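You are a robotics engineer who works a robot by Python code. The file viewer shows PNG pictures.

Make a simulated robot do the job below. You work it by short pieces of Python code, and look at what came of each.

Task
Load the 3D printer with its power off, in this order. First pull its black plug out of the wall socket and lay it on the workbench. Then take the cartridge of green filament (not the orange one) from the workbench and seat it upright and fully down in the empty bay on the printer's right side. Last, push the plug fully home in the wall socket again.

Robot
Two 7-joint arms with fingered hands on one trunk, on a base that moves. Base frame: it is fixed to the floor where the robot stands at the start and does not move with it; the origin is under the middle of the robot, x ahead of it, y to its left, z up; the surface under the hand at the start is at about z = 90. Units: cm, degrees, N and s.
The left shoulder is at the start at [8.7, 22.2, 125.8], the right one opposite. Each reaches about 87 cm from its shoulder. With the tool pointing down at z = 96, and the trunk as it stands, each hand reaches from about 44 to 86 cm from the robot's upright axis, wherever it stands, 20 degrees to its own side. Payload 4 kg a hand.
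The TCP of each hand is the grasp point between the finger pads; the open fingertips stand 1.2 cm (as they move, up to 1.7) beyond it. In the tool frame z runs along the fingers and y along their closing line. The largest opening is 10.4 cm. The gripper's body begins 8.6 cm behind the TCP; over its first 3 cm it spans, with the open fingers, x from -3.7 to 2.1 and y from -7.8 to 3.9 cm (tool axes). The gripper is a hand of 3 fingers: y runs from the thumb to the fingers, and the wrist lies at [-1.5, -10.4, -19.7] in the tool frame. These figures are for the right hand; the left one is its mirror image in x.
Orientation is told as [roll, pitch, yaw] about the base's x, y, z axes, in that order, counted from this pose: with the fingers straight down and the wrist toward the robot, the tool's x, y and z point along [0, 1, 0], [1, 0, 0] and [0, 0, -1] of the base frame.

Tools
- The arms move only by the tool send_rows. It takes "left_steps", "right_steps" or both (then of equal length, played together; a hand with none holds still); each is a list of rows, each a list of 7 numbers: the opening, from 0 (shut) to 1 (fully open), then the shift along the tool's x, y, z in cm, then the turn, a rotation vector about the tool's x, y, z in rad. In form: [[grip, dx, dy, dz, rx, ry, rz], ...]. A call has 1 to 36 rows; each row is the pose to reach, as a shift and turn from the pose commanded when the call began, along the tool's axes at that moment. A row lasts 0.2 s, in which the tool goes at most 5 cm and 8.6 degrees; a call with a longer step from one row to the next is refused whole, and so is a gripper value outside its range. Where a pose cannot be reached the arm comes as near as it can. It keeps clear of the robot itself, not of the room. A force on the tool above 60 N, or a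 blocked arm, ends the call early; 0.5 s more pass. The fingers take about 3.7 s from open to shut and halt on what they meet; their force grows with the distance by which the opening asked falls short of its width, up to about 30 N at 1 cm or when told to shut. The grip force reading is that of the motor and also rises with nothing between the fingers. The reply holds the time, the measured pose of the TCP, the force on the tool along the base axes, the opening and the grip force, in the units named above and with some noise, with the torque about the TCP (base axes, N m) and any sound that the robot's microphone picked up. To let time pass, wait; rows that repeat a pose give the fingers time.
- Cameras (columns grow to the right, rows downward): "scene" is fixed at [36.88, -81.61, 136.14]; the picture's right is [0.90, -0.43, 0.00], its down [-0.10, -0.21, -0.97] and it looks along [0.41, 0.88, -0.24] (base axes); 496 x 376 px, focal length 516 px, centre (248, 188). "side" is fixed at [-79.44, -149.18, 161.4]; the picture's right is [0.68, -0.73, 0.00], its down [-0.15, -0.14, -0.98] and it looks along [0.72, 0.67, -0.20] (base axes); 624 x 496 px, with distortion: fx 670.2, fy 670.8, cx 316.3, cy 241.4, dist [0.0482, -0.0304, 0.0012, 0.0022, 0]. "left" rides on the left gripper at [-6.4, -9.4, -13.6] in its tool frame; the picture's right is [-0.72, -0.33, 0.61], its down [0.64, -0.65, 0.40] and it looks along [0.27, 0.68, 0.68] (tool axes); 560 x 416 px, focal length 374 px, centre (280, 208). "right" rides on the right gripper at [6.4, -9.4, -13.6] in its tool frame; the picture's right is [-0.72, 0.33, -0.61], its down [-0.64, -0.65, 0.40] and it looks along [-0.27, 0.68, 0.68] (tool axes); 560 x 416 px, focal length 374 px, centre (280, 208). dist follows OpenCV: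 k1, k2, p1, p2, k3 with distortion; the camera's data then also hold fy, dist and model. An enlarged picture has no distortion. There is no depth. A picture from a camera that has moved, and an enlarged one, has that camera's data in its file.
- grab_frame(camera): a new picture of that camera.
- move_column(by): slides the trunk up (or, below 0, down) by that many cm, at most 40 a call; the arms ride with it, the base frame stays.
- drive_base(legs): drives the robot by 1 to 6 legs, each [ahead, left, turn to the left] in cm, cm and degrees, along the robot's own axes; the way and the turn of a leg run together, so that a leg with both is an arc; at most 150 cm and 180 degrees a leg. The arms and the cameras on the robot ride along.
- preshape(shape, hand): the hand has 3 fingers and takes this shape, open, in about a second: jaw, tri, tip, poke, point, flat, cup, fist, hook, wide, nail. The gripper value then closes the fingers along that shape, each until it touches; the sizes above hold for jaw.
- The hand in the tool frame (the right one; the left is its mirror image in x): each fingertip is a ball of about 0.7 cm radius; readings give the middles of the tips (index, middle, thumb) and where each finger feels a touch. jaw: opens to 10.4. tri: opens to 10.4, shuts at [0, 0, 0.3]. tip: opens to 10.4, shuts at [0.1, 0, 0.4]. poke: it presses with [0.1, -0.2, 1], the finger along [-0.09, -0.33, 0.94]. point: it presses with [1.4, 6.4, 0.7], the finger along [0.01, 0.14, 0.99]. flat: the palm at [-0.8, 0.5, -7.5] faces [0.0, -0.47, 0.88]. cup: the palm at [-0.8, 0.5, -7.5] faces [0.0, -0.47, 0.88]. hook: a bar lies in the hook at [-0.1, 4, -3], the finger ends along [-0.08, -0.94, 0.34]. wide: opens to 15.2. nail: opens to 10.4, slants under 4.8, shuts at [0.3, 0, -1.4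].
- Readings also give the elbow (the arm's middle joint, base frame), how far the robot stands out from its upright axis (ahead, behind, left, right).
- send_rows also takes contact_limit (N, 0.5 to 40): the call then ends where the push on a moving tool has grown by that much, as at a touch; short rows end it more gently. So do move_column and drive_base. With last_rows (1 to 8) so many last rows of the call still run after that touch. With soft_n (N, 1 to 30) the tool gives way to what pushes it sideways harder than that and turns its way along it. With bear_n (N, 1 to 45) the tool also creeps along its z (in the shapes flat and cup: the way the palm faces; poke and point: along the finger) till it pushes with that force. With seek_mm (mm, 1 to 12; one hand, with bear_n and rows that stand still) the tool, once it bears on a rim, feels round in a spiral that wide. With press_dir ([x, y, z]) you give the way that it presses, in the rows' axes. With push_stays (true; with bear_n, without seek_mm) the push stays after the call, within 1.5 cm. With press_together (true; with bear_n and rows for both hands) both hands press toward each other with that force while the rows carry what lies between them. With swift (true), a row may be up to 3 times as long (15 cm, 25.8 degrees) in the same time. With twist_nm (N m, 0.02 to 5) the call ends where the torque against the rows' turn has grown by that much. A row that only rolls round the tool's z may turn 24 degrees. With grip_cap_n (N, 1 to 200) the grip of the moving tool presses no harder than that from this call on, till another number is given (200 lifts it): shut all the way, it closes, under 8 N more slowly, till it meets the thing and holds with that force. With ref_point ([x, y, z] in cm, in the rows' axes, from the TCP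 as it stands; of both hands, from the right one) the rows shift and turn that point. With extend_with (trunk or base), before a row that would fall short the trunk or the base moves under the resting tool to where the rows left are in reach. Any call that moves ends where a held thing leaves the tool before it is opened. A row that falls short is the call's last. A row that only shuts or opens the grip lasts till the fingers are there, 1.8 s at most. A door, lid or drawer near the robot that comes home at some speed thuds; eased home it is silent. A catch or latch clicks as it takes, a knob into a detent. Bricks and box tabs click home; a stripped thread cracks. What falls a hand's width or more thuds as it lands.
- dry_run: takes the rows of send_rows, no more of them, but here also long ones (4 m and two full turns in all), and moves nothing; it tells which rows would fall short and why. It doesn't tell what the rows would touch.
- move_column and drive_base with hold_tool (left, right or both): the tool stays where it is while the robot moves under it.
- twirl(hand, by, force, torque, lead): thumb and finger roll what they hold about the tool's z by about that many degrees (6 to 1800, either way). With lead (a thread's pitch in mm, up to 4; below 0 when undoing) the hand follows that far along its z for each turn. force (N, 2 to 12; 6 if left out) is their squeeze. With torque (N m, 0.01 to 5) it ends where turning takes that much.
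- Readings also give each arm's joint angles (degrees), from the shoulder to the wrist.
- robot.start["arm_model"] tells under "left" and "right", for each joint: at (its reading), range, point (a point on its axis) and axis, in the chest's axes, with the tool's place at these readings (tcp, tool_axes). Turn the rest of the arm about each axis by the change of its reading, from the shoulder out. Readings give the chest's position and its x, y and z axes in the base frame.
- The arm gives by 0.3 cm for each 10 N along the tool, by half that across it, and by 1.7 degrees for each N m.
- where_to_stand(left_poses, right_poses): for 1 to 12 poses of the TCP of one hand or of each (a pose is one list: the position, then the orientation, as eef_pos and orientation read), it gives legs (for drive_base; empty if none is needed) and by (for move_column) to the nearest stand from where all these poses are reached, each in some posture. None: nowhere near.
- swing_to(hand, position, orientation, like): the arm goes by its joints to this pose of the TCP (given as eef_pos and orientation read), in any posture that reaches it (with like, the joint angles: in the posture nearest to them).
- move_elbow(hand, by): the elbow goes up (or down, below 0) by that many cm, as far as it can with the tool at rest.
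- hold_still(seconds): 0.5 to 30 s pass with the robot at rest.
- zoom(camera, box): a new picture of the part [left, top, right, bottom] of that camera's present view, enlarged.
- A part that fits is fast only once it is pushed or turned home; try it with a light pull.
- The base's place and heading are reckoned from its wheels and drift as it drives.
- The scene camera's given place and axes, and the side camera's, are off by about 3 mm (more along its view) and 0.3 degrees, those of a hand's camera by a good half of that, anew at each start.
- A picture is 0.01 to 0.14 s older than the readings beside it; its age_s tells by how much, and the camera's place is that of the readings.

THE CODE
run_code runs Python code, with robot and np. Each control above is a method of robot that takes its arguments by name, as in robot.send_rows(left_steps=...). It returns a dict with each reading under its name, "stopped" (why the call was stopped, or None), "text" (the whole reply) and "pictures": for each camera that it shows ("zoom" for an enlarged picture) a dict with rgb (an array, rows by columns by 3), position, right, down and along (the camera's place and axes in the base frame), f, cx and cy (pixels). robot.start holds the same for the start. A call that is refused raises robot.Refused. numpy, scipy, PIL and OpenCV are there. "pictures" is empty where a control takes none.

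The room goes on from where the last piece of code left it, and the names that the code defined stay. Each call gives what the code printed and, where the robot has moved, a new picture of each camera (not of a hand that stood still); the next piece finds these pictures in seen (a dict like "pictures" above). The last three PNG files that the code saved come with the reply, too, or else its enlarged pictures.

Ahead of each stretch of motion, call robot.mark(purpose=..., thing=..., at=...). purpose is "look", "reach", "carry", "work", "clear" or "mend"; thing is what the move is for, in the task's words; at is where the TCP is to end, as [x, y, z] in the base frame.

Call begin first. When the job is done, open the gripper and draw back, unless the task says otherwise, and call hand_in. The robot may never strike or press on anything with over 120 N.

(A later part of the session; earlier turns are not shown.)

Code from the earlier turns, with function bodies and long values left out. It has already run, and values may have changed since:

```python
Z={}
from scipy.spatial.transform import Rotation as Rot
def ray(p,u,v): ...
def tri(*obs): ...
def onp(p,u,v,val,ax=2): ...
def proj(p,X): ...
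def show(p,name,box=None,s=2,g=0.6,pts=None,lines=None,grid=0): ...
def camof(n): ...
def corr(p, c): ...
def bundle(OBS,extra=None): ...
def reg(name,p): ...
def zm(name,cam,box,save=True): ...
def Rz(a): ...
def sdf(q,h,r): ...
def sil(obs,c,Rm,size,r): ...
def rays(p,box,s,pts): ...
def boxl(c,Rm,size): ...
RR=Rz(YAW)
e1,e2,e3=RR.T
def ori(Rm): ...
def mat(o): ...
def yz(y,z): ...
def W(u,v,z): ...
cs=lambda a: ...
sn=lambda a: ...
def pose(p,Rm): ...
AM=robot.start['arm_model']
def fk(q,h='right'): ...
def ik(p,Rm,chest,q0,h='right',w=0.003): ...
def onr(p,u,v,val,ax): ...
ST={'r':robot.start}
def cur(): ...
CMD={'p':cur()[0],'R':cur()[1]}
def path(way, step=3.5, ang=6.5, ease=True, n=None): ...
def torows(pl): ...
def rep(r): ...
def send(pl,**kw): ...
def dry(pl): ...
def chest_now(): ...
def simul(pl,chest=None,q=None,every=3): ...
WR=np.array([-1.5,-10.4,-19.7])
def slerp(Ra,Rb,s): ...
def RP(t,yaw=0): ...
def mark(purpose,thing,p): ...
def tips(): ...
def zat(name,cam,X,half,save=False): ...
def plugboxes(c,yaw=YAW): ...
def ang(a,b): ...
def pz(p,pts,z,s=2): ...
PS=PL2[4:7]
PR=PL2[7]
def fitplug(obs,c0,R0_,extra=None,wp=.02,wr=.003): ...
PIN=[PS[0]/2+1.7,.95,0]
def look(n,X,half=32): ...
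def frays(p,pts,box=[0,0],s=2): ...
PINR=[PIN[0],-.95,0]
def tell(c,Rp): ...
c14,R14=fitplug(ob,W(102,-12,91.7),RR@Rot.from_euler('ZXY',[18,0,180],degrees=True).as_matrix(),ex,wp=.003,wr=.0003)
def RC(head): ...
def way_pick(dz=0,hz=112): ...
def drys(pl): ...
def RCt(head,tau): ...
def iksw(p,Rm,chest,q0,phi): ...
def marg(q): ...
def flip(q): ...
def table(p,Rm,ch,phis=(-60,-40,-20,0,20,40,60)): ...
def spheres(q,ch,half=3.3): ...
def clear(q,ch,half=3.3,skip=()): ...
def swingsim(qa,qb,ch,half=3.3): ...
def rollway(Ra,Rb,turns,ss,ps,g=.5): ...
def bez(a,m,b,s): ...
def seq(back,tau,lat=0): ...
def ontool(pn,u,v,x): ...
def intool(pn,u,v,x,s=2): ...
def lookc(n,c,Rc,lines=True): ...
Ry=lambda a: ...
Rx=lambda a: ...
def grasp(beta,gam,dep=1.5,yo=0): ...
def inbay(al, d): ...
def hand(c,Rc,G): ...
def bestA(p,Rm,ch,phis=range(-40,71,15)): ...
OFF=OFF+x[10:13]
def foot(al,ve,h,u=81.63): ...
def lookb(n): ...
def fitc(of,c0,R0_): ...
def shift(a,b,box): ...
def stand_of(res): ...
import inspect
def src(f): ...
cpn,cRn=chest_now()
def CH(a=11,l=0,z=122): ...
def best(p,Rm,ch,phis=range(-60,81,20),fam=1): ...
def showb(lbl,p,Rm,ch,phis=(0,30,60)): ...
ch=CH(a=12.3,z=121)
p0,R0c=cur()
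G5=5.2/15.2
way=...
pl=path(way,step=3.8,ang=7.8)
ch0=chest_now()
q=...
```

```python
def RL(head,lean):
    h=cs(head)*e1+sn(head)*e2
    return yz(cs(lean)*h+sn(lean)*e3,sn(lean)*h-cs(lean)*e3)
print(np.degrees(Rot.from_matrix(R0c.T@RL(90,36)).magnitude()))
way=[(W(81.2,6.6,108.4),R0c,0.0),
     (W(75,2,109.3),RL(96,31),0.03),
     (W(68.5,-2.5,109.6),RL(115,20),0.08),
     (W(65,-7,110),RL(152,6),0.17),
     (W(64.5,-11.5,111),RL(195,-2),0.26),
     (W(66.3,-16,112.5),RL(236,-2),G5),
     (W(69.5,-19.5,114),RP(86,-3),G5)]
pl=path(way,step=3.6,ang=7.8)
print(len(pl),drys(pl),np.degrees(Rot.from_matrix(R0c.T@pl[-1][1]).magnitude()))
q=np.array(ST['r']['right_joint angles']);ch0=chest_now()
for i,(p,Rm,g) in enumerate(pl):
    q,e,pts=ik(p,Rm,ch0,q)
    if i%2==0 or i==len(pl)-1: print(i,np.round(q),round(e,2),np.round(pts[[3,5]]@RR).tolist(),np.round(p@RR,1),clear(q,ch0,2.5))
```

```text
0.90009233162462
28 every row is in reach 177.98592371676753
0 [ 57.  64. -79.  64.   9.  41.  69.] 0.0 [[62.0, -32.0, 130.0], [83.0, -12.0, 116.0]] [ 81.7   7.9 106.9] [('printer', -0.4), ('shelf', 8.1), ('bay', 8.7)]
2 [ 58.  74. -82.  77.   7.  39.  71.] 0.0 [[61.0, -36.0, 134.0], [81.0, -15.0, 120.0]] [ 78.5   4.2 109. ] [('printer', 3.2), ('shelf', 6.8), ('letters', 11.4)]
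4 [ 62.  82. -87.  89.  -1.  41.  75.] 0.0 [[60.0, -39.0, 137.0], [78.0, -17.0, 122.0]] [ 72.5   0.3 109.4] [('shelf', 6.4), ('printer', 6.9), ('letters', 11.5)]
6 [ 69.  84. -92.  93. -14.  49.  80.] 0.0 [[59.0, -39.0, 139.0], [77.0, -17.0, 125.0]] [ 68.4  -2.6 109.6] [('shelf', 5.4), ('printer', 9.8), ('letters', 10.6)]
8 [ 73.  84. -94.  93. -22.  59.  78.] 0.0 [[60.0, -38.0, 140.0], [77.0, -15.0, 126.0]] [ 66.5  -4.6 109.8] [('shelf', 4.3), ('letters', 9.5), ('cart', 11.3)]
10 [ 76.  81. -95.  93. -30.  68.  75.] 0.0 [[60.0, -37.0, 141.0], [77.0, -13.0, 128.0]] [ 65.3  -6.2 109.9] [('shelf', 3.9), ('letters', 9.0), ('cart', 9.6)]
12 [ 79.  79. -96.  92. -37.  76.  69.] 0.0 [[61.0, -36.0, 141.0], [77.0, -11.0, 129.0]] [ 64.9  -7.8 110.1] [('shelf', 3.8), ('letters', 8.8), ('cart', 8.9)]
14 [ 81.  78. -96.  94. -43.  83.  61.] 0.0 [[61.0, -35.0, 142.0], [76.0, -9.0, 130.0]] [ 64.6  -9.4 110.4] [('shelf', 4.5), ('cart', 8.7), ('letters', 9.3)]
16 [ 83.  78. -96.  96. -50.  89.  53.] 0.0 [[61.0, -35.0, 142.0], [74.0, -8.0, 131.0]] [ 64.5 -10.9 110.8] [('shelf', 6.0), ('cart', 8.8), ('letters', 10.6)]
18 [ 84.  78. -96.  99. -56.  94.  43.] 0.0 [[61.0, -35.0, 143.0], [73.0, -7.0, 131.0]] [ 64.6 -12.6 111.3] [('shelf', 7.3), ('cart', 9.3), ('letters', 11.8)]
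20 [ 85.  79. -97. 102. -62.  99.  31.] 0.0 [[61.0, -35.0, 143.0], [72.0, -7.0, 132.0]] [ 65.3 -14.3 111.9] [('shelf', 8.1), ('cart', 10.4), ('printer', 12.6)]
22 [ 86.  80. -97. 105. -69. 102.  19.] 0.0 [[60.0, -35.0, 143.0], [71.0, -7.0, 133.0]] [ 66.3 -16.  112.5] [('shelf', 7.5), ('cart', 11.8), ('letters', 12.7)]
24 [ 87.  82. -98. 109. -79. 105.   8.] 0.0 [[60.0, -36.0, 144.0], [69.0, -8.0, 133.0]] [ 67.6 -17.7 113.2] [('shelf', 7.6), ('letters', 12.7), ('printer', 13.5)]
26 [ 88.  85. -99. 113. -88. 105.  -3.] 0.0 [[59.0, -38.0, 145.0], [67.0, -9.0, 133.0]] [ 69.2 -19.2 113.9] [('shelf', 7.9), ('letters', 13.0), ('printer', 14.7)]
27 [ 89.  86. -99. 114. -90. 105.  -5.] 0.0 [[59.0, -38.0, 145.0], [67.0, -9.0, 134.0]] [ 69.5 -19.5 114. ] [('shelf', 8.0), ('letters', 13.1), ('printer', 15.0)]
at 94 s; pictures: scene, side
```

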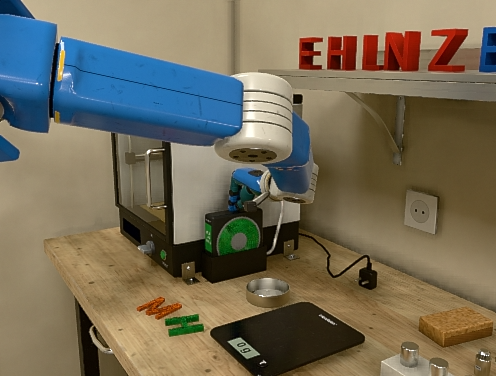

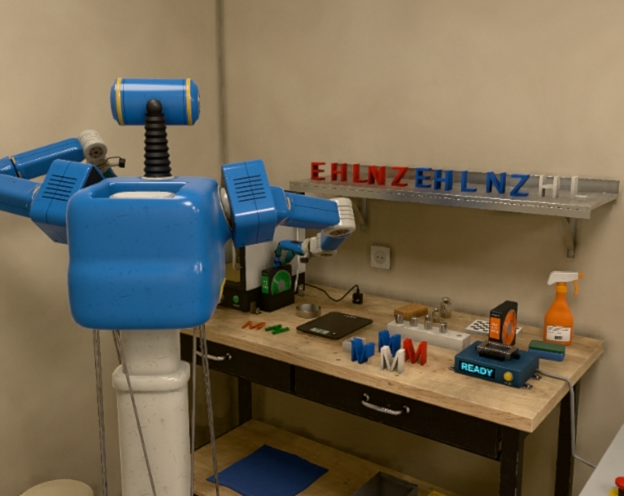

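```python
way=[(W(81.2,6.6,108.4),R0c,0.0),
     (W(74.5,2,109.3),RL(96,31),0.03),
     (W(67.5,-2.5,109.5),RL(115,20),0.08),
     (W(63.8,-7,109.8),RL(152,6),0.17),
     (W(63.8,-11.5,110.8),RL(195,-2),0.26),
     (W(66,-16,112.4),RL(236,-2),G5),
     (W(69.5,-19.5,114),RP(86,-3),G5)]
pl=path(way,step=3.6,ang=7.8);d=drys(pl);print(len(pl),d)
if 'every row' in d:
    mark('clear','green cartridge',way[-1][0]);r=send(pl);print(r['text'])
```

```text
28 every row is in reach
t 100.9 stopped None | room [ 69.56 -19.26 113.3 ] cmd [ 69.5 -19.5 114. ] rot err [-0.87  0.55  0.05] F room [0.33 0.26 0.8 ]
right_eef_pos: [71.32, -11.08, 113.3]
right_orientation: [3.5, -0.9, -86.3]
right_ft_force: [0.3, 0.3, 0.8]
right_wrist_torque: [0.04, 0.0, 0.01]
right_width: 5.06
right_gripper_force: 0.1
right_shape: wide
right_fingertips: [[0.69, 3.38, 0.48], [-1.15, 3.24, 0.38], [0.04, -3.32, 0.31]]
right_joint angles: [87.3, 85.3, -98.0, 114.1, -89.8, 105.9, -5.2]
right_elbow: [63.11, -30.59, 143.98]
right joints allow a turn about the tool's z of: [200.0, -140.0]
trunk travel left (down, up): [-76.4, 17.6]
robot x, y, heading: [11.48, -11.4, 44.1]
chest position: [11.94, -10.99, 134.8]
stops so far: 1
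time_s: 100.9
left_eef_pos: [29.19, 38.88, 129.6]
left_orientation: [0.0, 0.1, 43.9]
left_ft_force: [0.0, -0.4, -0.4]
left_wrist_torque: [-0.04, 0.01, 0.01]
left_width: 10.37
left_gripper_force: 0.2
left_shape: jaw
left_fingertips: [[-0.57, 5.77, 0.29], [1.06, 5.9, 0.44], [-0.02, -5.88, 0.19]]
left_joint angles: [54.9, 85.5, -25.0, 132.6, 78.9, -88.5, 60.0]
left_elbow: [-9.2, 40.8, 139.43]
right_eef_pos: [71.32, -11.08, 113.3]
right_orientation: [3.5, -0.9, -86.3]
right_ft_force: [0.3, 0.3, 0.8]
right_wrist_torque: [0.04, 0.0, 0.01]
right_width: 5.06
right_gripper_force: 0.1
right_shape: wide
right_fingertips: [[0.69, 3.38, 0.48], [-1.15, 3.24, 0.38], [0.04, -3.32, 0.31]]
right_joint angles: [87.3, 85.3, -98.0, 114.1, -89.8, 105.9, -5.2]
right_elbow: [63.11, -30.59, 143.98]
right joints allow a turn about the tool's z of: [200.0, -140.0]
trunk travel left (down, up): [-76.4, 17.6]
robot x, y, heading: [11.48, -11.4, 44.1]
stands out: [56.6, 34.2, 58.6, 57.5]
chest position: [11.94, -10.99, 134.8]
chest axes: [[0.7203, 0.6936, -0.0022], [-0.6936, 0.7203, 0.0001], [0.0016, 0.0014, 1.0]]
stops so far: 1
at 101 s; pictures: scene, right, side
```

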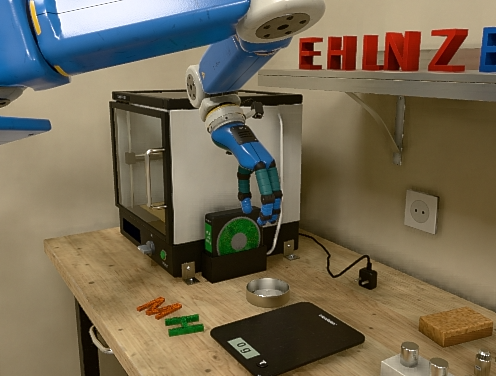

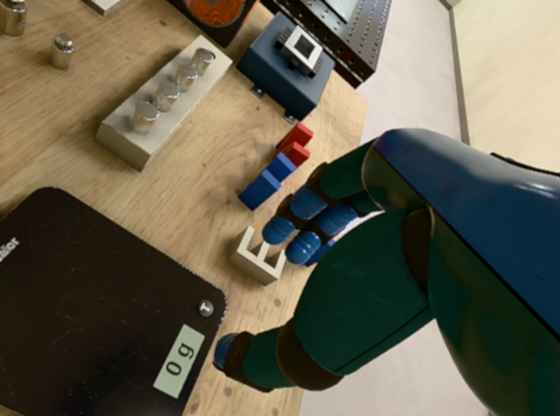

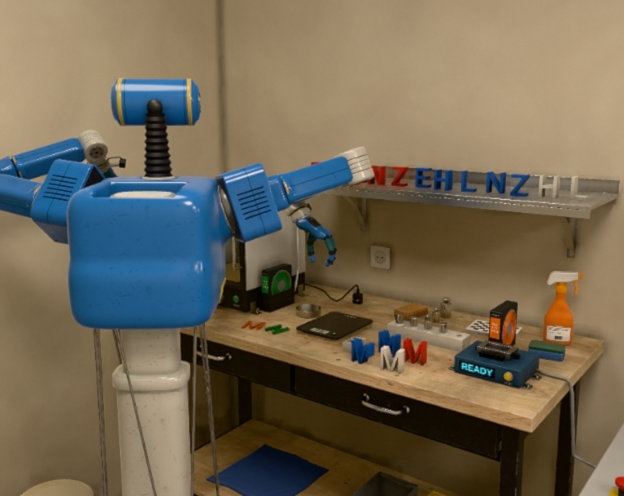

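```python
CMD['p'],CMD['R']=cur()
cpn,cRn=chest_now()
mark('reach','black plug',CMD['p']+np.array([0,0,-13])+Rz(44.1)@np.array([12.4,-0.4,0]))
r=robot.move_column(by=-13);ST['r']=r;CMD['p'],CMD['R']=cur();print(r['stopped'],CMD['p']@RR)
if not r['stopped']:
    r=robot.drive_base(legs=[[12.4,-0.4,0]]);ST['r']=r;CMD['p'],CMD['R']=cur();rep(r)
```

```text
None [ 69.51 -19.23 100.39]
t 104.7 stopped None | room [ 79.81 -11.95 100.22] cmd [ 79.81 -11.95 100.22] rot err [0. 0. 0.] F room [-0.24  0.53 -1.  ]
right_eef_pos: [80.66, -2.63, 100.22]
right_orientation: [3.4, -0.9, -86.3]
right_ft_force: [-0.3, 0.5, -1.0]
right_wrist_torque: [-0.05, 0.01, -0.01]
right_width: 5.06
right_gripper_force: 0.0
right_shape: wide
right_fingertips: [[0.69, 3.38, 0.48], [-1.15, 3.24, 0.38], [0.04, -3.32, 0.31]]
right_joint angles: [88.1, 85.1, -99.3, 114.0, -89.8, 105.1, -5.0]
right_elbow: [72.56, -22.05, 131.43]
trunk travel left (down, up): [-63.7, 30.3]
robot x, y, heading: [21.01, -2.77, 43.8]
chest position: [21.41, -2.58, 122.0]
stops so far: 1
at 105 s; pictures: scene, right, left, side
```

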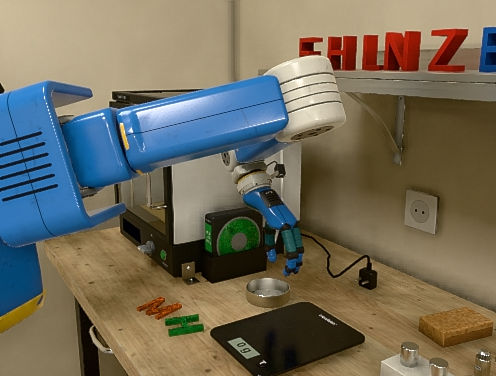

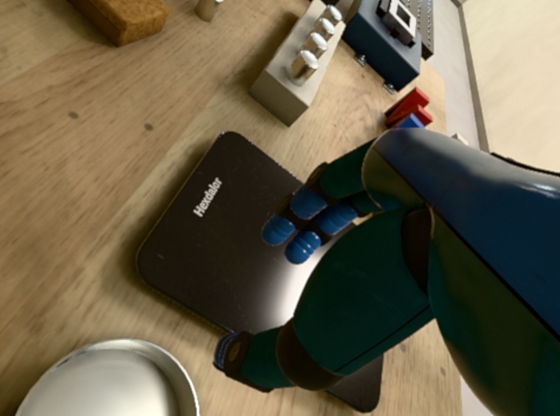

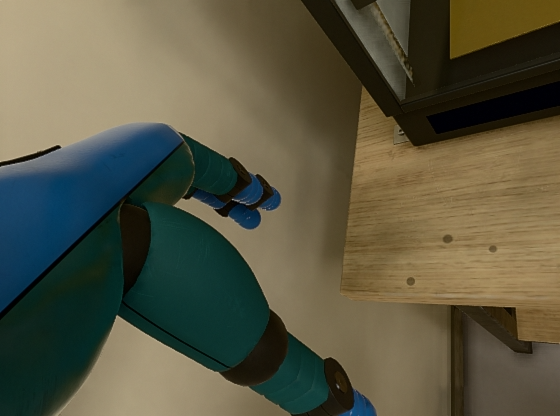

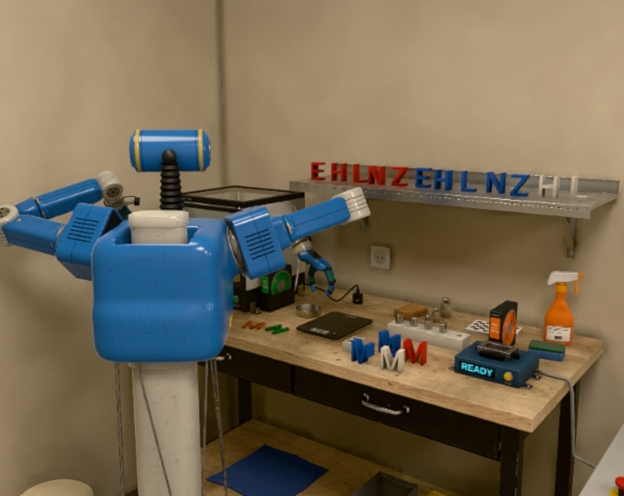

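```python
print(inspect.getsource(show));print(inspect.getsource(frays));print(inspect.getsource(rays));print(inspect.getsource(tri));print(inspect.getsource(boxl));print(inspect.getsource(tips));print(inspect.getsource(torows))
X=W(100.5,-10,93.5)
zat('s_p40','scene',X,31.5);zat('d_p40','side',X,42)
ct=W(101.95,-12.3,91.67);Rt=R14
show('s_p40','a',g=.6,lines=boxl(ct,Rt,PS));show('d_p40','b',g=.7,lines=boxl(ct,Rt,PS))
zat('s_t40','scene',cur()[0],31.5);show('s_t40','c',g=.7,pts=list(tips()-OFF))
print(OFF,PIN,PINR,PR)
```

```text
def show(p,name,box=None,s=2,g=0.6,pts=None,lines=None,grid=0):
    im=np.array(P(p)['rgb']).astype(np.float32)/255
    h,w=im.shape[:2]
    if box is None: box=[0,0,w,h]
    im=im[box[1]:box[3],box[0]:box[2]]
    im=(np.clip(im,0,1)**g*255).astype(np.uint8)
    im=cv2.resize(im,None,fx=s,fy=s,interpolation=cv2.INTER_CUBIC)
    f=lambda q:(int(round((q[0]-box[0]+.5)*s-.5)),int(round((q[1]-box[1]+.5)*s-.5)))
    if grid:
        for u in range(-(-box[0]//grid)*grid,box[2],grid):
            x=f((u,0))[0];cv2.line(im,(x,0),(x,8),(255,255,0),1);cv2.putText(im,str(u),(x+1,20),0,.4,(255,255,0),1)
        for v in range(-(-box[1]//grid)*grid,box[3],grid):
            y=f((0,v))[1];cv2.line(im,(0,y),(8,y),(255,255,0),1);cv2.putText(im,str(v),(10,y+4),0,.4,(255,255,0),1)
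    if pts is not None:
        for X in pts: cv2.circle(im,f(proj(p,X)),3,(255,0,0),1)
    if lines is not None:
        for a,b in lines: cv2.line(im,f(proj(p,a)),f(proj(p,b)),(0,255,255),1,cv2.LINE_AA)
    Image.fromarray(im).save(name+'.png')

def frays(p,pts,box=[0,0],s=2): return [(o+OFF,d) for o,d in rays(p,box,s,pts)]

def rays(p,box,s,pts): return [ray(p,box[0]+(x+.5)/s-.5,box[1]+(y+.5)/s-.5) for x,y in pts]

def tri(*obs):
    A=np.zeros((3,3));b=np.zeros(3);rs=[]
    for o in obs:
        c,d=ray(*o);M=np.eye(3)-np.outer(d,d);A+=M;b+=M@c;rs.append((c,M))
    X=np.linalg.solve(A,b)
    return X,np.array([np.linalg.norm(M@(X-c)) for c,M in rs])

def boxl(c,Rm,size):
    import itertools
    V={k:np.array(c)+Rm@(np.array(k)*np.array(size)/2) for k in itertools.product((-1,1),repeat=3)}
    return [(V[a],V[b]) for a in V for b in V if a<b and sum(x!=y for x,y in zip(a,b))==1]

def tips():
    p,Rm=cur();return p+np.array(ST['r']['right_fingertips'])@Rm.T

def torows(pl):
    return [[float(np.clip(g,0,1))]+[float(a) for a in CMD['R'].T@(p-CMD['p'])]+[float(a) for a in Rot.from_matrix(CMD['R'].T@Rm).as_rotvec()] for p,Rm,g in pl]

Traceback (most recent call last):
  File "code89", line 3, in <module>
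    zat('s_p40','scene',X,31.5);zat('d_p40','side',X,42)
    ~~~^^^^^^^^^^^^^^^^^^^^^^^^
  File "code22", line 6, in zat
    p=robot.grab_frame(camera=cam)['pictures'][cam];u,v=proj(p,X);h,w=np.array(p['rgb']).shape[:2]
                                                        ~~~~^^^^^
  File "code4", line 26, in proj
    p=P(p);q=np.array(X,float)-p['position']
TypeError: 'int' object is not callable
at 105 s; pictures: none, as the robot has not moved
```

```python
import linecache
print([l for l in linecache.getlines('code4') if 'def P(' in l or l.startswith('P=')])
def P(p): return Z[p] if isinstance(p,str) else p
X=W(100.5,-10,93.5)
zat('s_p40','scene',X,31.5);zat('d_p40','side',X,42)
ct=W(101.95,-12.3,91.67);Rt=R14
show('s_p40','a',g=.6,lines=boxl(ct,Rt,PS));show('d_p40','b',g=.7,lines=boxl(ct,Rt,PS))
zat('s_t40','scene',cur()[0],31.5);show('s_t40','c',g=.7,pts=list(tips()-OFF))
print(OFF,PIN,PINR,PR)
```

```text
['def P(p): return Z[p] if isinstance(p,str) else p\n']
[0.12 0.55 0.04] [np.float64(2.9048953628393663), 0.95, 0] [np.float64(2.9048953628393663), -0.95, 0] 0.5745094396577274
at 105 s; pictures: a.png, b.png, c.png
```

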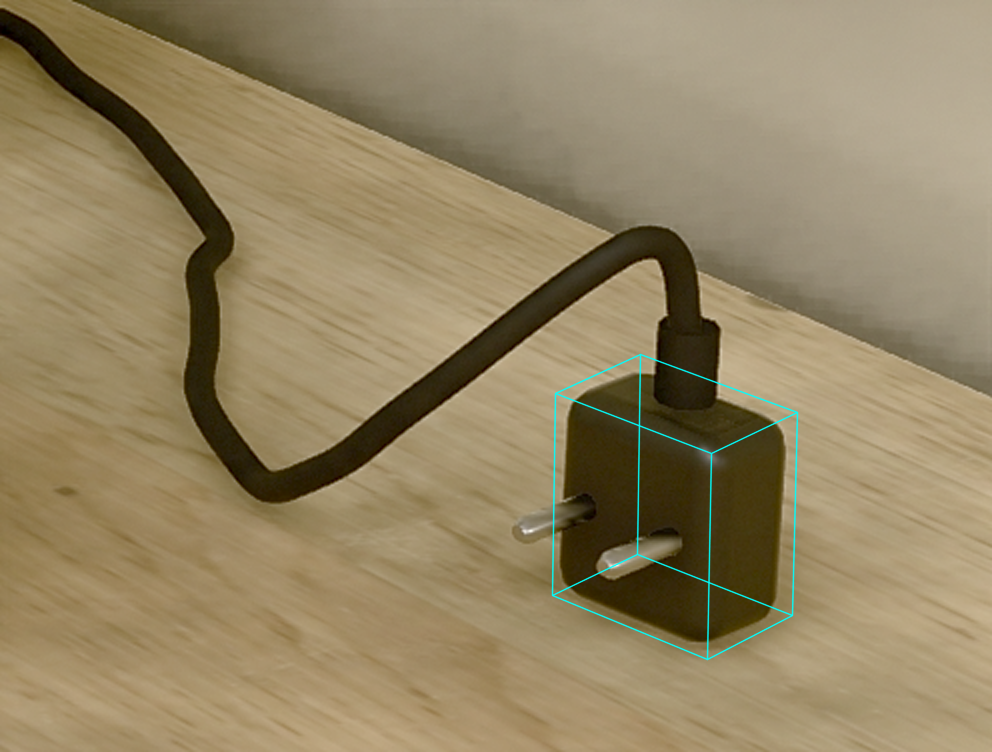

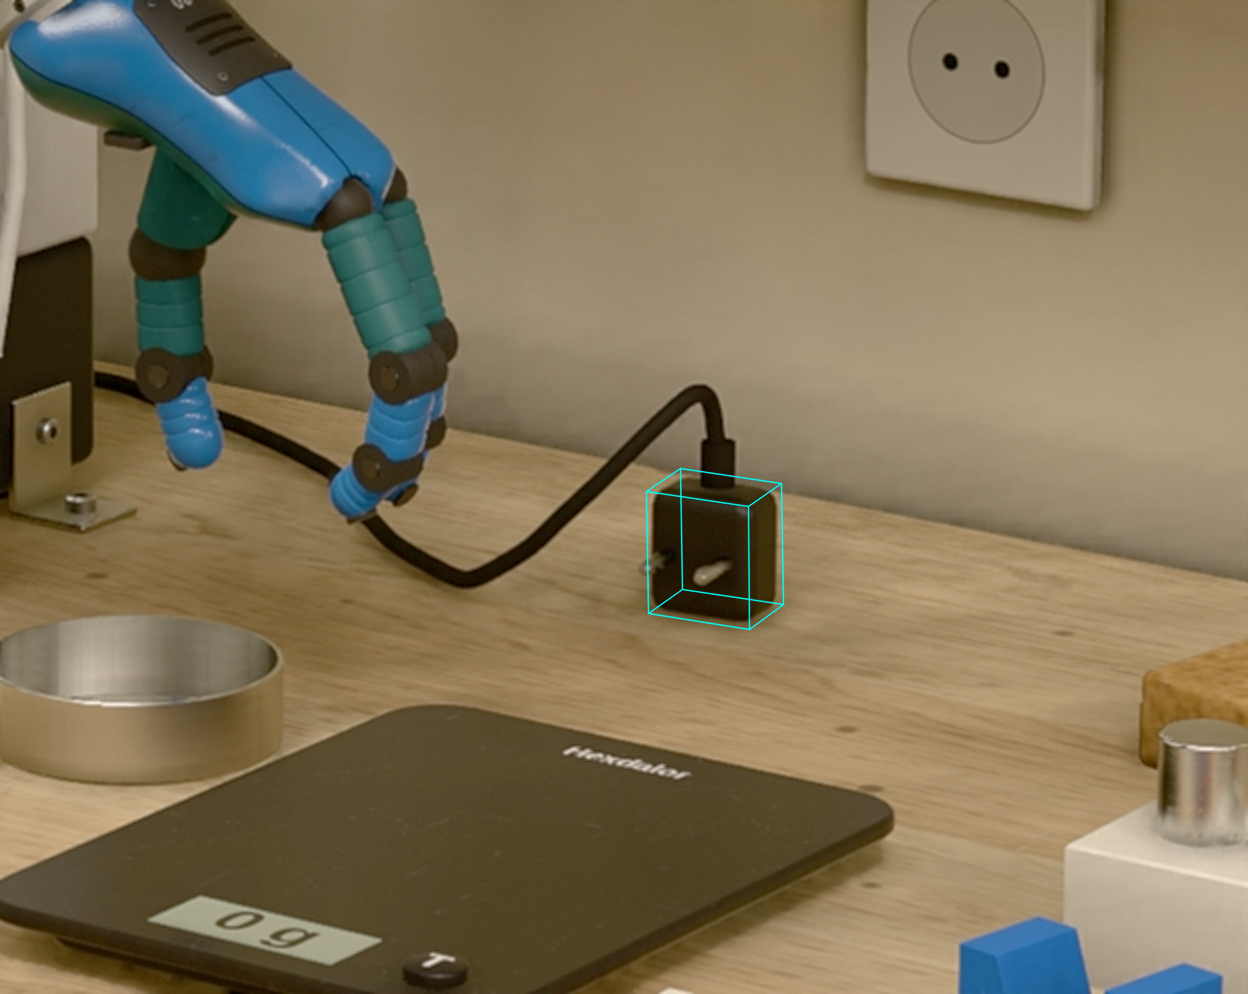

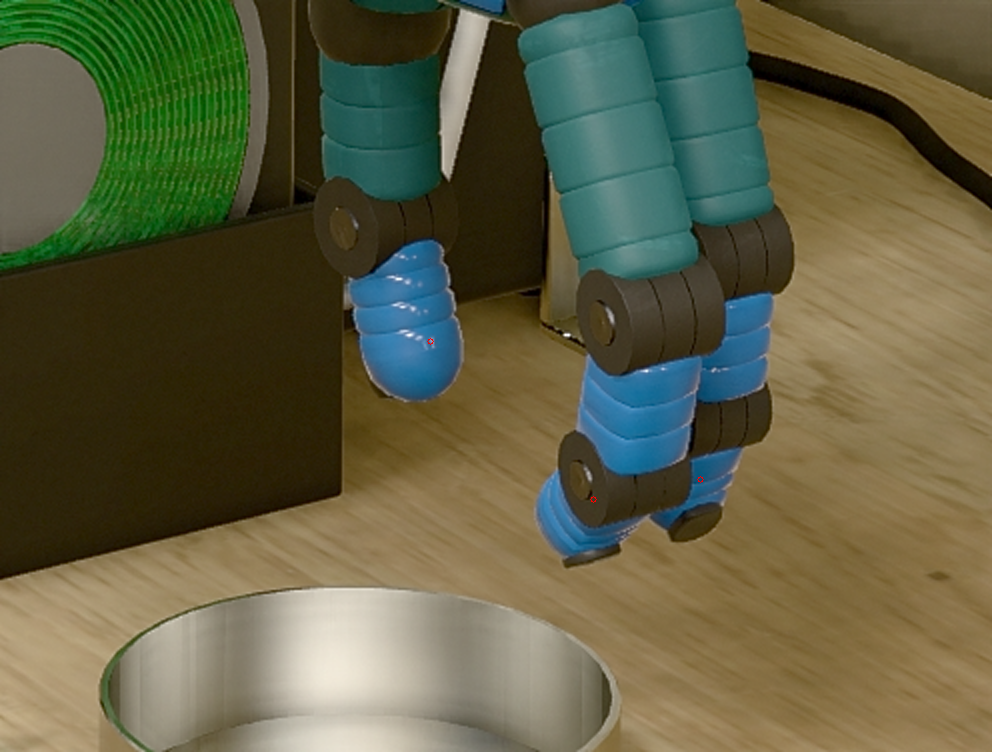

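```python
def h2(x): return (x+.5)/2-.5
def tri2(*obs): return tri(*[(n,h2(u),h2(v)) for n,u,v in obs])
Xt,e_=tri2(('s_t40',410,348),('d_p40',194,440));print('thumb true',Xt@RR,e_,'odom-true',(tips()[2]-Xt)@RR)
Xm,e_=tri2(('s_t40',583,510),('d_p40',355,492));print('middle',Xm@RR,e_,(tips()[1]-Xm)@RR)
dc=np.array([(716,440),(712,410),(700,393),(680,405),(640,441),(600,482),(560,520),(520,556),(490,572),(465,578)],float)
dd=np.concatenate([np.linspace(dc[i],dc[i+1],20) for i in range(len(dc)-1)])
for i,(u,v) in enumerate([(686,325),(680,275),(655,243),(600,265),(550,300),(500,337),(450,375),(400,415),(350,455),(272,487)]):
    cand=dd[:30] if i<2 else dd[30:]
    b=min((tri2(('s_p40',u,v),('d_p40',a,b_)) for a,b_ in cand),key=lambda t_:t_[1].sum())
    print(b[0]@RR,b[1],'rel plug(yaw7)',(b[0]-ct)@(Rz(7)@RR))
```

```text
thumb true [79.76 -8.75 99.59] [0.01 0.01] odom-true [0.29 0.11 0.27]
middle [ 78.34 -15.43  99.52] [0.01 0.01] [0.18 0.29 0.31]
[102.02 -12.27  95.1 ] [0.02 0.02] rel plug(yaw7) [0.07 0.02 3.43]
[101.87 -12.21  96.04] [0. 0.] rel plug(yaw7) [-0.07  0.1   4.37]
[101.87 -11.56  96.43] [0. 0.] rel plug(yaw7) [0.01 0.74 4.76]
[ 99.87 -12.24  96.65] [0. 0.] rel plug(yaw7) [-2.06  0.31  4.98]
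[ 99.36 -11.59  95.87] [0. 0.] rel plug(yaw7) [-2.48  1.02  4.2 ]
[ 98.62 -11.17  95.19] [0. 0.] rel plug(yaw7) [-3.17  1.53  3.52]
[ 97.89 -10.73  94.47] [0.01 0.01] rel plug(yaw7) [-3.84  2.05  2.8 ]
[97.49 -9.93 93.53] [0.01 0.01] rel plug(yaw7) [-4.14  2.89  1.86]
[97.67 -8.5  92.2 ] [0. 0.] rel plug(yaw7) [-3.79  4.29  0.53]
[ 93.55 -11.05  93.45] [0. 0.] rel plug(yaw7) [-8.18  2.26  1.78]
at 105 s; pictures: none, as the robot has not moved
```

```python
OFF=W(0.22,0.2,0.25)
PP0=88;RG=RP(PP0,7);hb=Rz(7)@e1
PGR=ct+OFF+0.25*hb+0.4*e3
pre=PGR+5.0*e3+0.15*hb
pl=path([(W(93,-12,99.6),RP(87,3),G5),(W(100.3,-12.1,98.4),RP(PP0,6.5),G5),(pre,RG,G5)],step=3.2)
d=drys(pl);print(len(pl),d)
q=np.array(ST['r']['right_joint angles']);ch0=chest_now()
for i,(p,Rm,g) in enumerate(pl):
    q,e,pts=ik(p,Rm,ch0,q);print(i,np.round(q),round(e,2),np.round(pts[[3,5]]@RR).tolist(),np.round(p@RR,1),clear(q,ch0,3.3,skip=('plug','bracket')))
if 'every row' in d:
    mark('reach','black plug',PGR);r=send(pl)
    look(41,W(101.5,-12,94.5))
```

```text
10 every row is in reach
0 [ 88.  84. -99. 112. -90. 105.  -7.] 0.0 [[70.0, -30.0, 131.0], [79.0, -1.0, 120.0]] [ 80.8 -12.  100.2] [('scale', 6.6), ('printer', 6.7), ('shelf', 7.0)]
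1 [  88.   83. -100.  108.  -92.  104.  -11.] 0.0 [[70.0, -29.0, 131.0], [81.0, -1.0, 120.0]] [ 82.9 -12.  100.2] [('shelf', 6.0), ('scale', 6.6), ('printer', 6.8)]
2 [  87.   82. -100.  102.  -93.  103.  -17.] 0.0 [[70.0, -29.0, 131.0], [83.0, -1.0, 120.0]] [ 85.7 -12.  100.1] [('shelf', 4.8), ('scale', 6.5), ('printer', 6.9)]
3 [  87.   80. -100.   96.  -95.  102.  -22.] 0.0 [[71.0, -28.0, 131.0], [86.0, -1.0, 119.0]] [ 88.6 -12.   99.9] [('shelf', 4.0), ('scale', 7.0), ('printer', 7.1)]
4 [  87.   78. -100.   89.  -96.  100.  -28.] 0.0 [[71.0, -27.0, 130.0], [88.0, -2.0, 119.0]] [ 91.4 -12.   99.7] [('shelf', 3.1), ('printer', 7.2), ('letters', 7.8)]
5 [  86.   75. -100.   82.  -97.   98.  -34.] 0.0 [[72.0, -25.0, 130.0], [91.0, -2.0, 119.0]] [ 94.2 -12.   99.5] [('shelf', 2.4), ('printer', 7.3), ('letters', 7.3)]
6 [  85.   72. -101.   73.  -98.   97.  -40.] 0.0 [[72.0, -24.0, 129.0], [94.0, -2.0, 119.0]] [ 97.  -12.1  99.1] [('shelf', 2.2), ('letters', 6.9), ('printer', 7.4)]
7 [  84.   68. -101.   64.  -98.   94.  -46.] 0.0 [[73.0, -22.0, 128.0], [96.0, -2.0, 118.0]] [ 99.7 -12.1  98.5] [('shelf', 2.7), ('letters', 6.8), ('bench', 7.2)]
8 [  82.   64. -101.   56.  -98.   93.  -51.] 0.0 [[73.0, -20.0, 126.0], [98.0, -2.0, 117.0]] [101.7 -12.1  97.8] [('shelf', 3.3), ('wall', 5.8), ('bench', 6.5)]
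9 [  82.   62. -101.   52.  -98.   92.  -53.] 0.0 [[73.0, -19.0, 126.0], [99.0, -2.0, 117.0]] [102.6 -12.1  97.3] [('shelf', 3.7), ('wall', 5.0), ('bench', 6.0)]
t 107.2 stopped None | room [102.4  -12.05  97.35] cmd [102.57 -12.05  97.32] rot err [ 0.19  0.12 -0.05] F room [-0.03 -0.3   0.2 ]
right_eef_pos: [103.11, -0.11, 97.35]
right_orientation: [1.9, 0.2, -76.4]
right_ft_force: [0.0, -0.3, 0.2]
right_wrist_torque: [0.01, 0.02, 0.0]
right_width: 5.06
right_gripper_force: 0.0
right_shape: wide
right_fingertips: [[0.69, 3.38, 0.48], [-1.15, 3.24, 0.38], [0.04, -3.32, 0.31]]
right_joint angles: [80.8, 62.7, -98.6, 52.6, -99.4, 92.4, -52.8]
right_elbow: [74.8, -10.83, 125.82]
right joints allow a turn about the tool's z of: [20.0, -100.0]
trunk travel left (down, up): [-63.7, 30.3]
robot x, y, heading: [21.01, -2.77, 43.8]
chest position: [21.23, -2.71, 122.04]
stops so far: 1
at 107 s; pictures: scene, right, side, a.png, b.png, c.png
```

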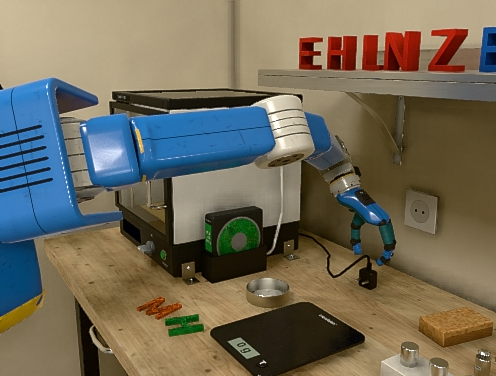

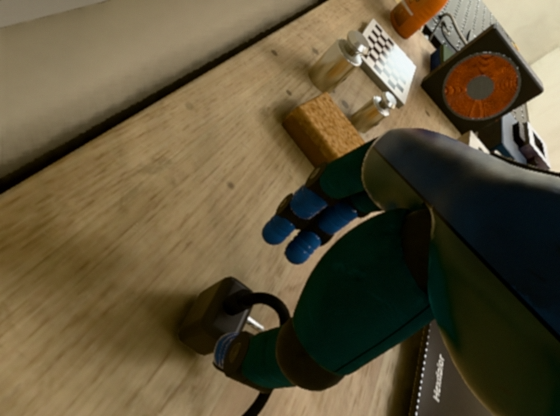

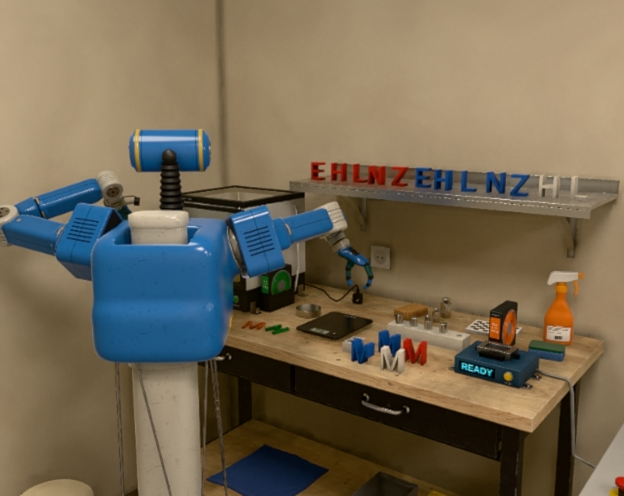

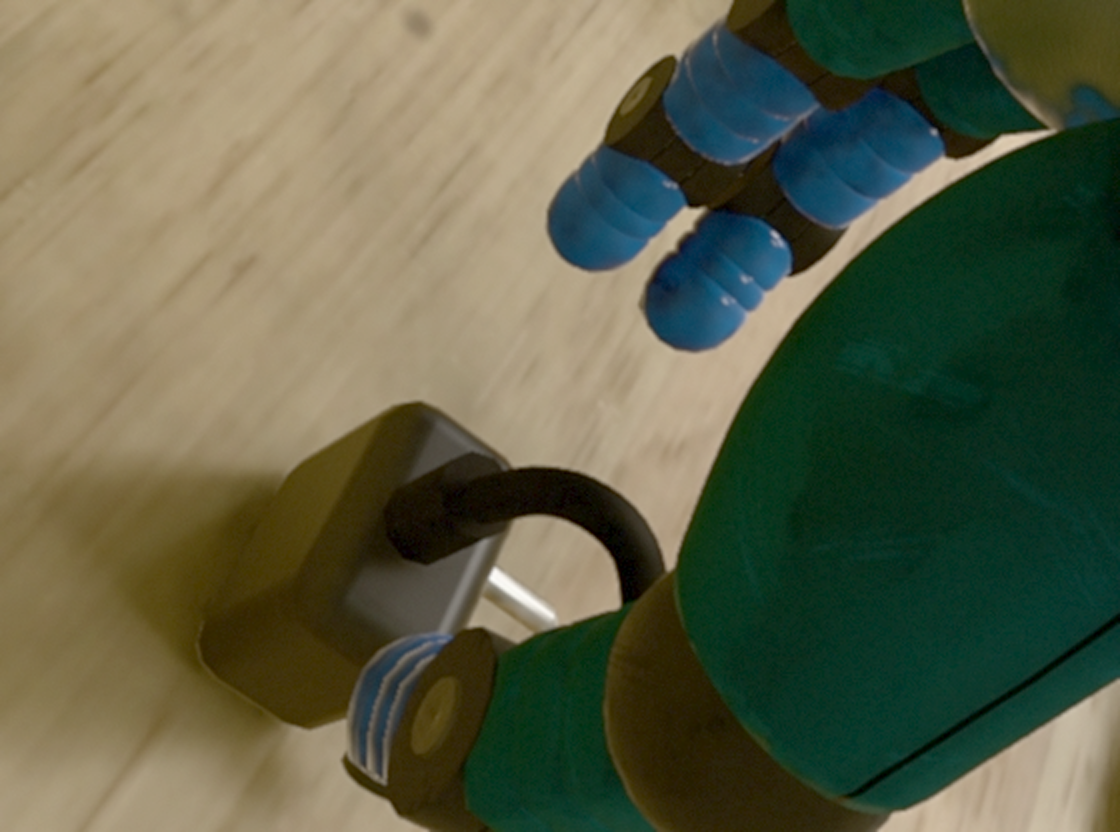

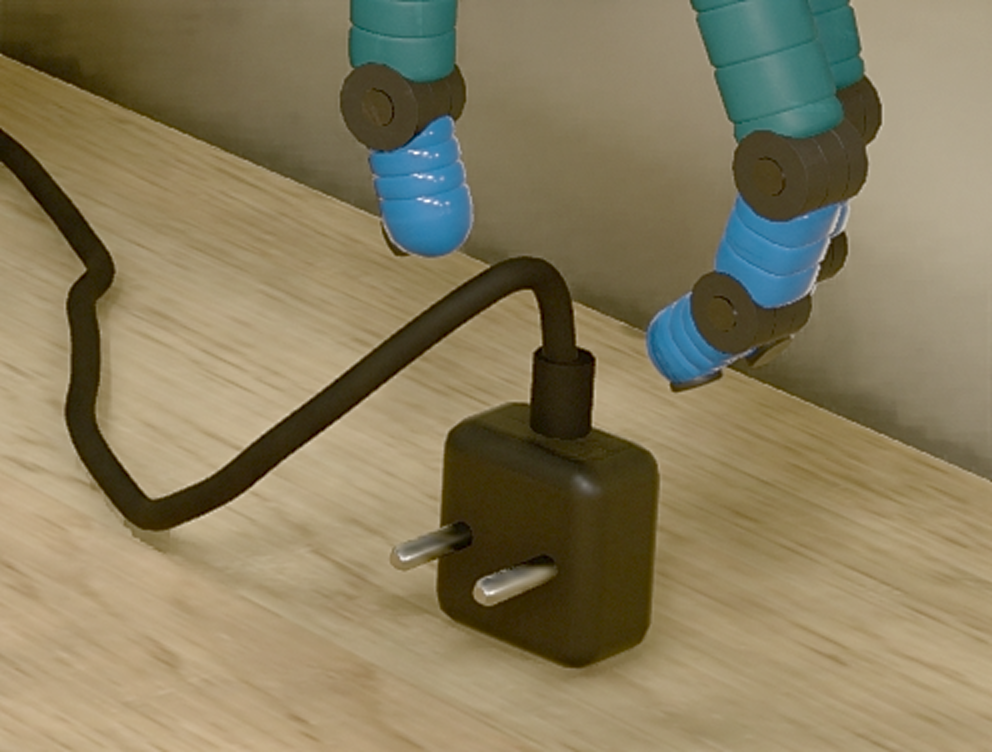

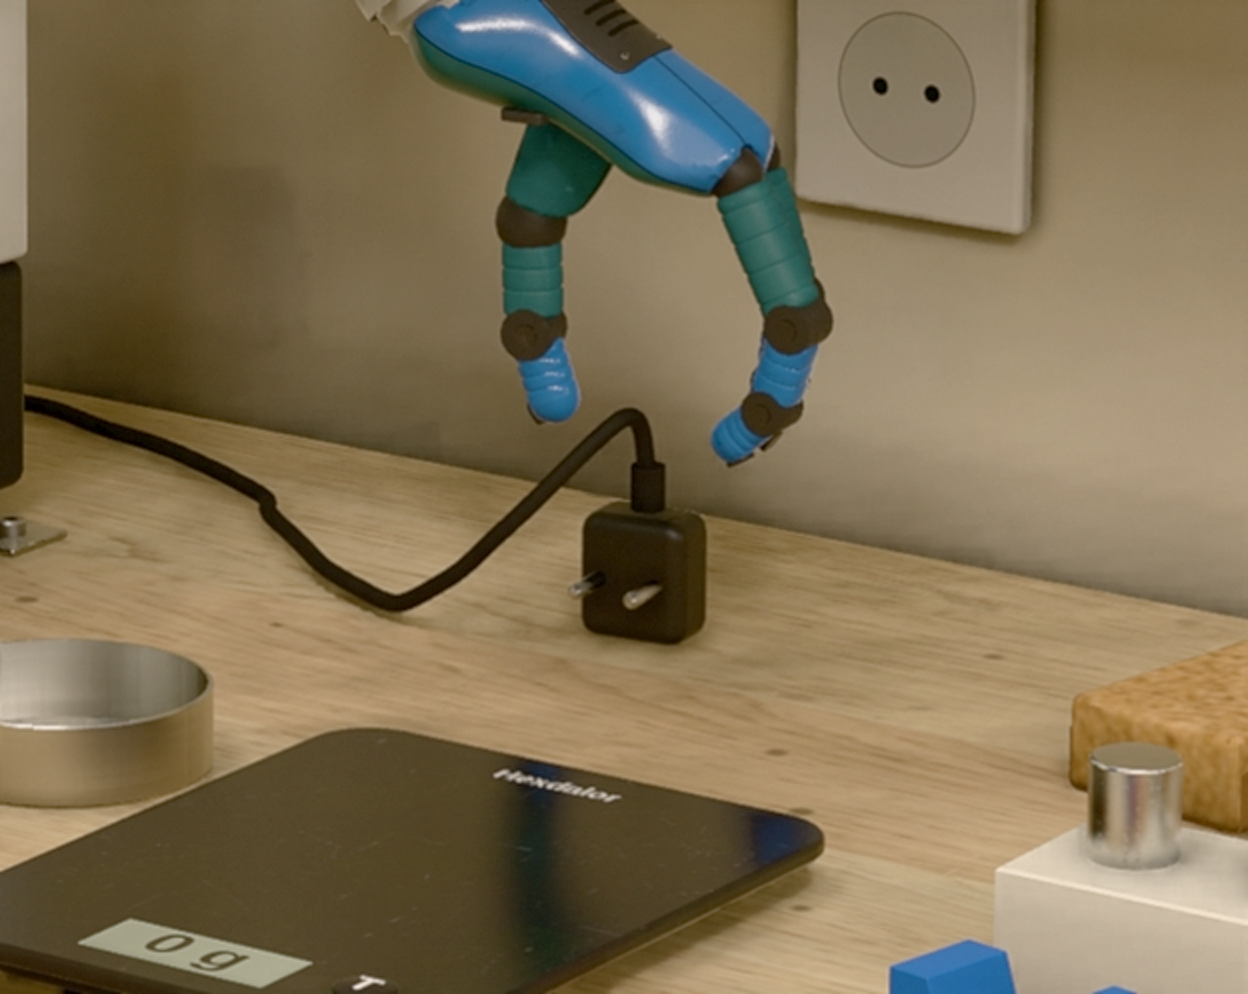

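```python
Xt,e_=tri2(('s_p41',428,212),('d_p41',554,396));print('thumb true',Xt@RR,e_,'odom-true',(tips()[2]-Xt)@RR)
Xm,e_=tri2(('s_p41',688,340),('d_p41',733,440));print('middle',Xm@RR,e_,(tips()[1]-Xm)@RR)
Xa,e_=tri2(('s_p41',403,557),('d_p41',577,589));Xb,e2_=tri2(('s_p41',487,593),('d_p41',631,601));print('pins',Xa@RR,Xb@RR,e_,e2_)
Xs,e_=tri2(('s_p41',564,356),('d_p41',648,467));print('stub',Xs@RR,e_)
ho=rays('r_p41',[0,0],2,[(415,402),(350,432),(300,465),(250,548),(215,608),(198,648),(212,677),(260,707),(303,727),(335,720),(460,423),(497,450),(497,555),(470,615)])
so=frays('s_p41',[(442,480),(439,580),(460,424),(510,405),(625,442),(658,480),(654,560),(650,625),(615,654),(575,667),(500,644),(450,622)])
do=frays('d_p41',[(583,550),(583,615),(610,503),(680,510),(706,540),(706,610),(665,642),(610,636)])
ex=[(frays('s_p41',[(403,557)])[0],PIN),(frays('s_p41',[(487,593)])[0],PINR),(frays('d_p41',[(577,589)])[0],PIN),(frays('d_p41',[(631,601)])[0],PINR)]
cf,Rf=fitplug(so+do,ct+OFF,R14,extra=ex);tell(cf,Rf)
chh,Rh=fitplug(ho,cf,Rf,wp=.05,wr=.02);tell(chh,Rh)
c41,R41=fitplug(ho+so+do,ct+OFF,R14,extra=ex);tell(c41,R41)
show('r_p41','a',lines=boxl(c41,R41,PS),pts=list(tips())+[c41+R41@np.array(PINR)])
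```

```text
thumb true [101.69  -9.08  96.84] [0. 0.] odom-true [0.36 0.33 0.21]
middle [101.65 -15.63  96.55] [0.04 0.04] [0.01 0.23 0.37]
pins [ 98.67 -12.    91.86] [ 99.13 -13.66  91.67] [0.02 0.02] [0. 0.]
stub [102.08 -12.31  95.03] [0.02 0.02]
res [ 0.03 -0.02 -0.01 -0.01 -0.07 -0.01  0.02  0.03 -0.01 -0.04  0.03  0.02
  0.02  0.    0.01 -0.05 -0.02  0.01 -0.09 -0.02 -0.   -0.    0.    0.
  0.01 -0.   -0.02  0.01 -0.02 -0.    0.01  0.02 -0.03  0.01 -0.06  0.03
 -0.02  0.05]
centre [101.95 -12.28  92.  ] pins [array([ 98.95, -11.72,  92.02]), array([ 99.2 , -13.6 ,  92.04])] top edge [array([100.52, -10.77,  90.  ]), array([100.96, -14.14,  90.02])] ypr [   7.47   -0.41 -179.32]
in tool [-0.65  0.19  5.34] tips in plug [[-1.09 -3.25 -4.88]
 [ 0.75 -3.09 -4.9 ]
 [-0.5   3.45 -5.09]]
res [-0.03 -0.02  0.01 -0.05 -0.03  0.03  0.04  0.04 -0.02 -0.06  0.04  0.03
 -0.01 -0.02 -0.    0.01 -0.02 -0.02  0.03 -0.  ]
centre [101.93 -12.14  91.61] pins [array([ 98.93, -11.58,  91.73]), array([ 99.18, -13.46,  91.7 ])] top edge [array([100.45, -10.6 ,  89.68]), array([100.89, -13.97,  89.64])] ypr [   7.48    0.7  -177.96]
in tool [-0.67  0.05  5.72] tips in plug [[-0.96 -3.29 -5.35]
 [ 0.88 -3.14 -5.32]
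 [-0.37  3.41 -5.42]]
res [-0.15 -0.14 -0.12 -0.11 -0.07  0.05  0.11  0.12  0.08  0.02 -0.06 -0.09
  0.01 -0.01 -0.02 -0.1  -0.03 -0.01 -0.03  0.04  0.08  0.11 -0.   -0.04
 -0.01 -0.04 -0.06 -0.11  0.02  0.02  0.07  0.13 -0.14 -0.08 -0.   -0.
 -0.    0.    0.02 -0.   -0.03  0.02  0.    0.02  0.01  0.05 -0.06  0.04
 -0.06  0.02 -0.    0.06]
centre [102.06 -12.09  91.88] pins [array([ 99.05, -11.61,  91.98]), array([ 99.34, -13.48,  91.99])] top edge [array([100.54, -10.62,  89.92]), array([101.07, -13.98,  89.94])] ypr [   8.97   -0.33 -177.92]
in tool [-0.53  0.02  5.45] tips in plug [[-0.75 -3.44 -5.01]
 [ 1.09 -3.24 -4.98]
 [-0.32  3.28 -5.2 ]]
at 107 s; pictures: a.png
```

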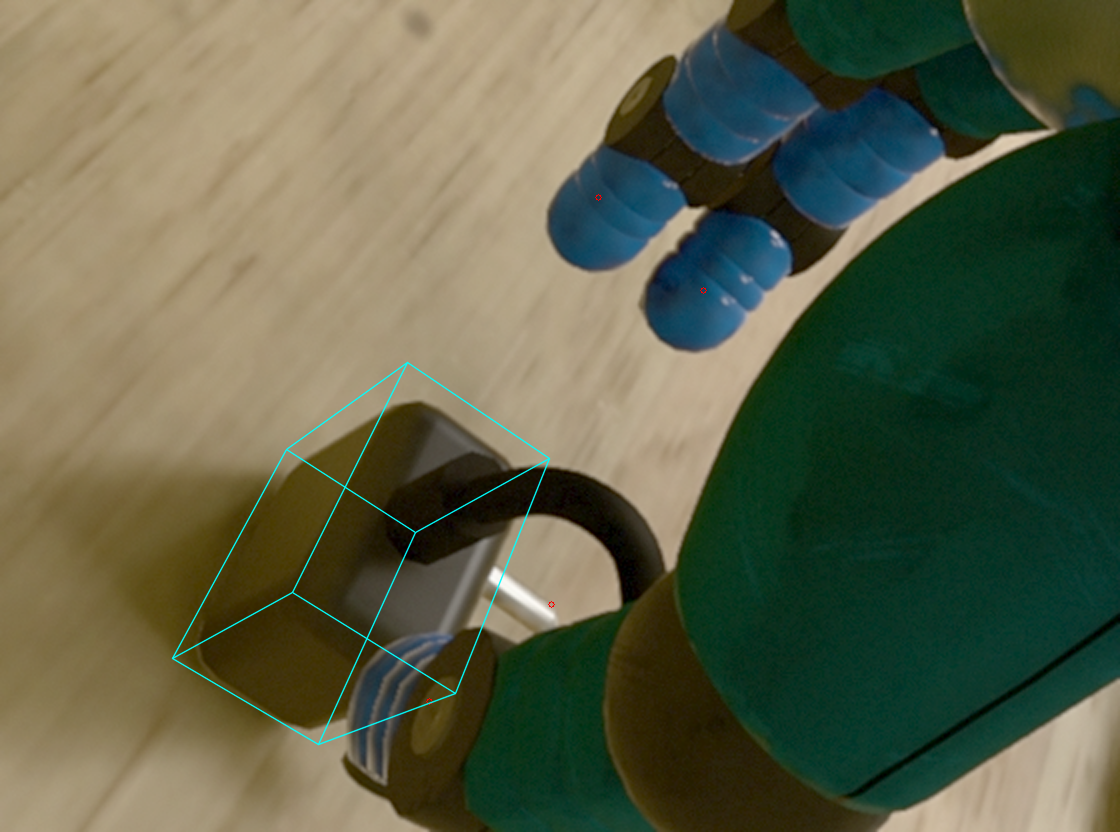

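```python
OFF=W(0.27,0.3,0.08)
PGR=CMD['p']-5.1*e3-0.07*hb
RG=RP(PP0,7.4)
pl=path([(PGR+1.5*e3+0.07*hb,RG,4.8/15.2),(PGR,RG,4.3/15.2)],step=1.6)
d=drys(pl);print(len(pl),d)
if 'every row' in d:
    mark('reach','black plug',PGR);r=send(pl)
    look(42,W(101.5,-12,93.5))
```

```text
6 every row is in reach
t 108.7 stopped None | room [102.47 -12.23  92.24] cmd [102.5  -12.06  92.22] rot err [ 0.21 -0.07 -0.05] F room [ 0.44 -0.55  0.8 ]
right_eef_pos: [103.2, -0.28, 92.24]
right_orientation: [2.1, 0.2, -76.0]
right_ft_force: [0.5, -0.5, 0.8]
right_wrist_torque: [0.01, -0.02, 0.0]
right_width: 4.29
right_gripper_force: 0.0
right_shape: wide
right_fingertips: [[0.56, 2.81, 0.46], [-1.12, 2.92, 0.44], [0.0, -2.84, 0.36]]
right_joint angles: [76.0, 59.3, -98.8, 49.0, -99.7, 87.7, -52.1]
right_elbow: [75.08, -10.17, 122.99]
right joints allow a turn about the tool's z of: [10.0, -100.0]
trunk travel left (down, up): [-63.7, 30.3]
robot x, y, heading: [21.01, -2.77, 43.8]
chest position: [21.22, -2.72, 122.04]
stops so far: 1
at 109 s; pictures: scene, right, side, a.png, b.png, c.png
```

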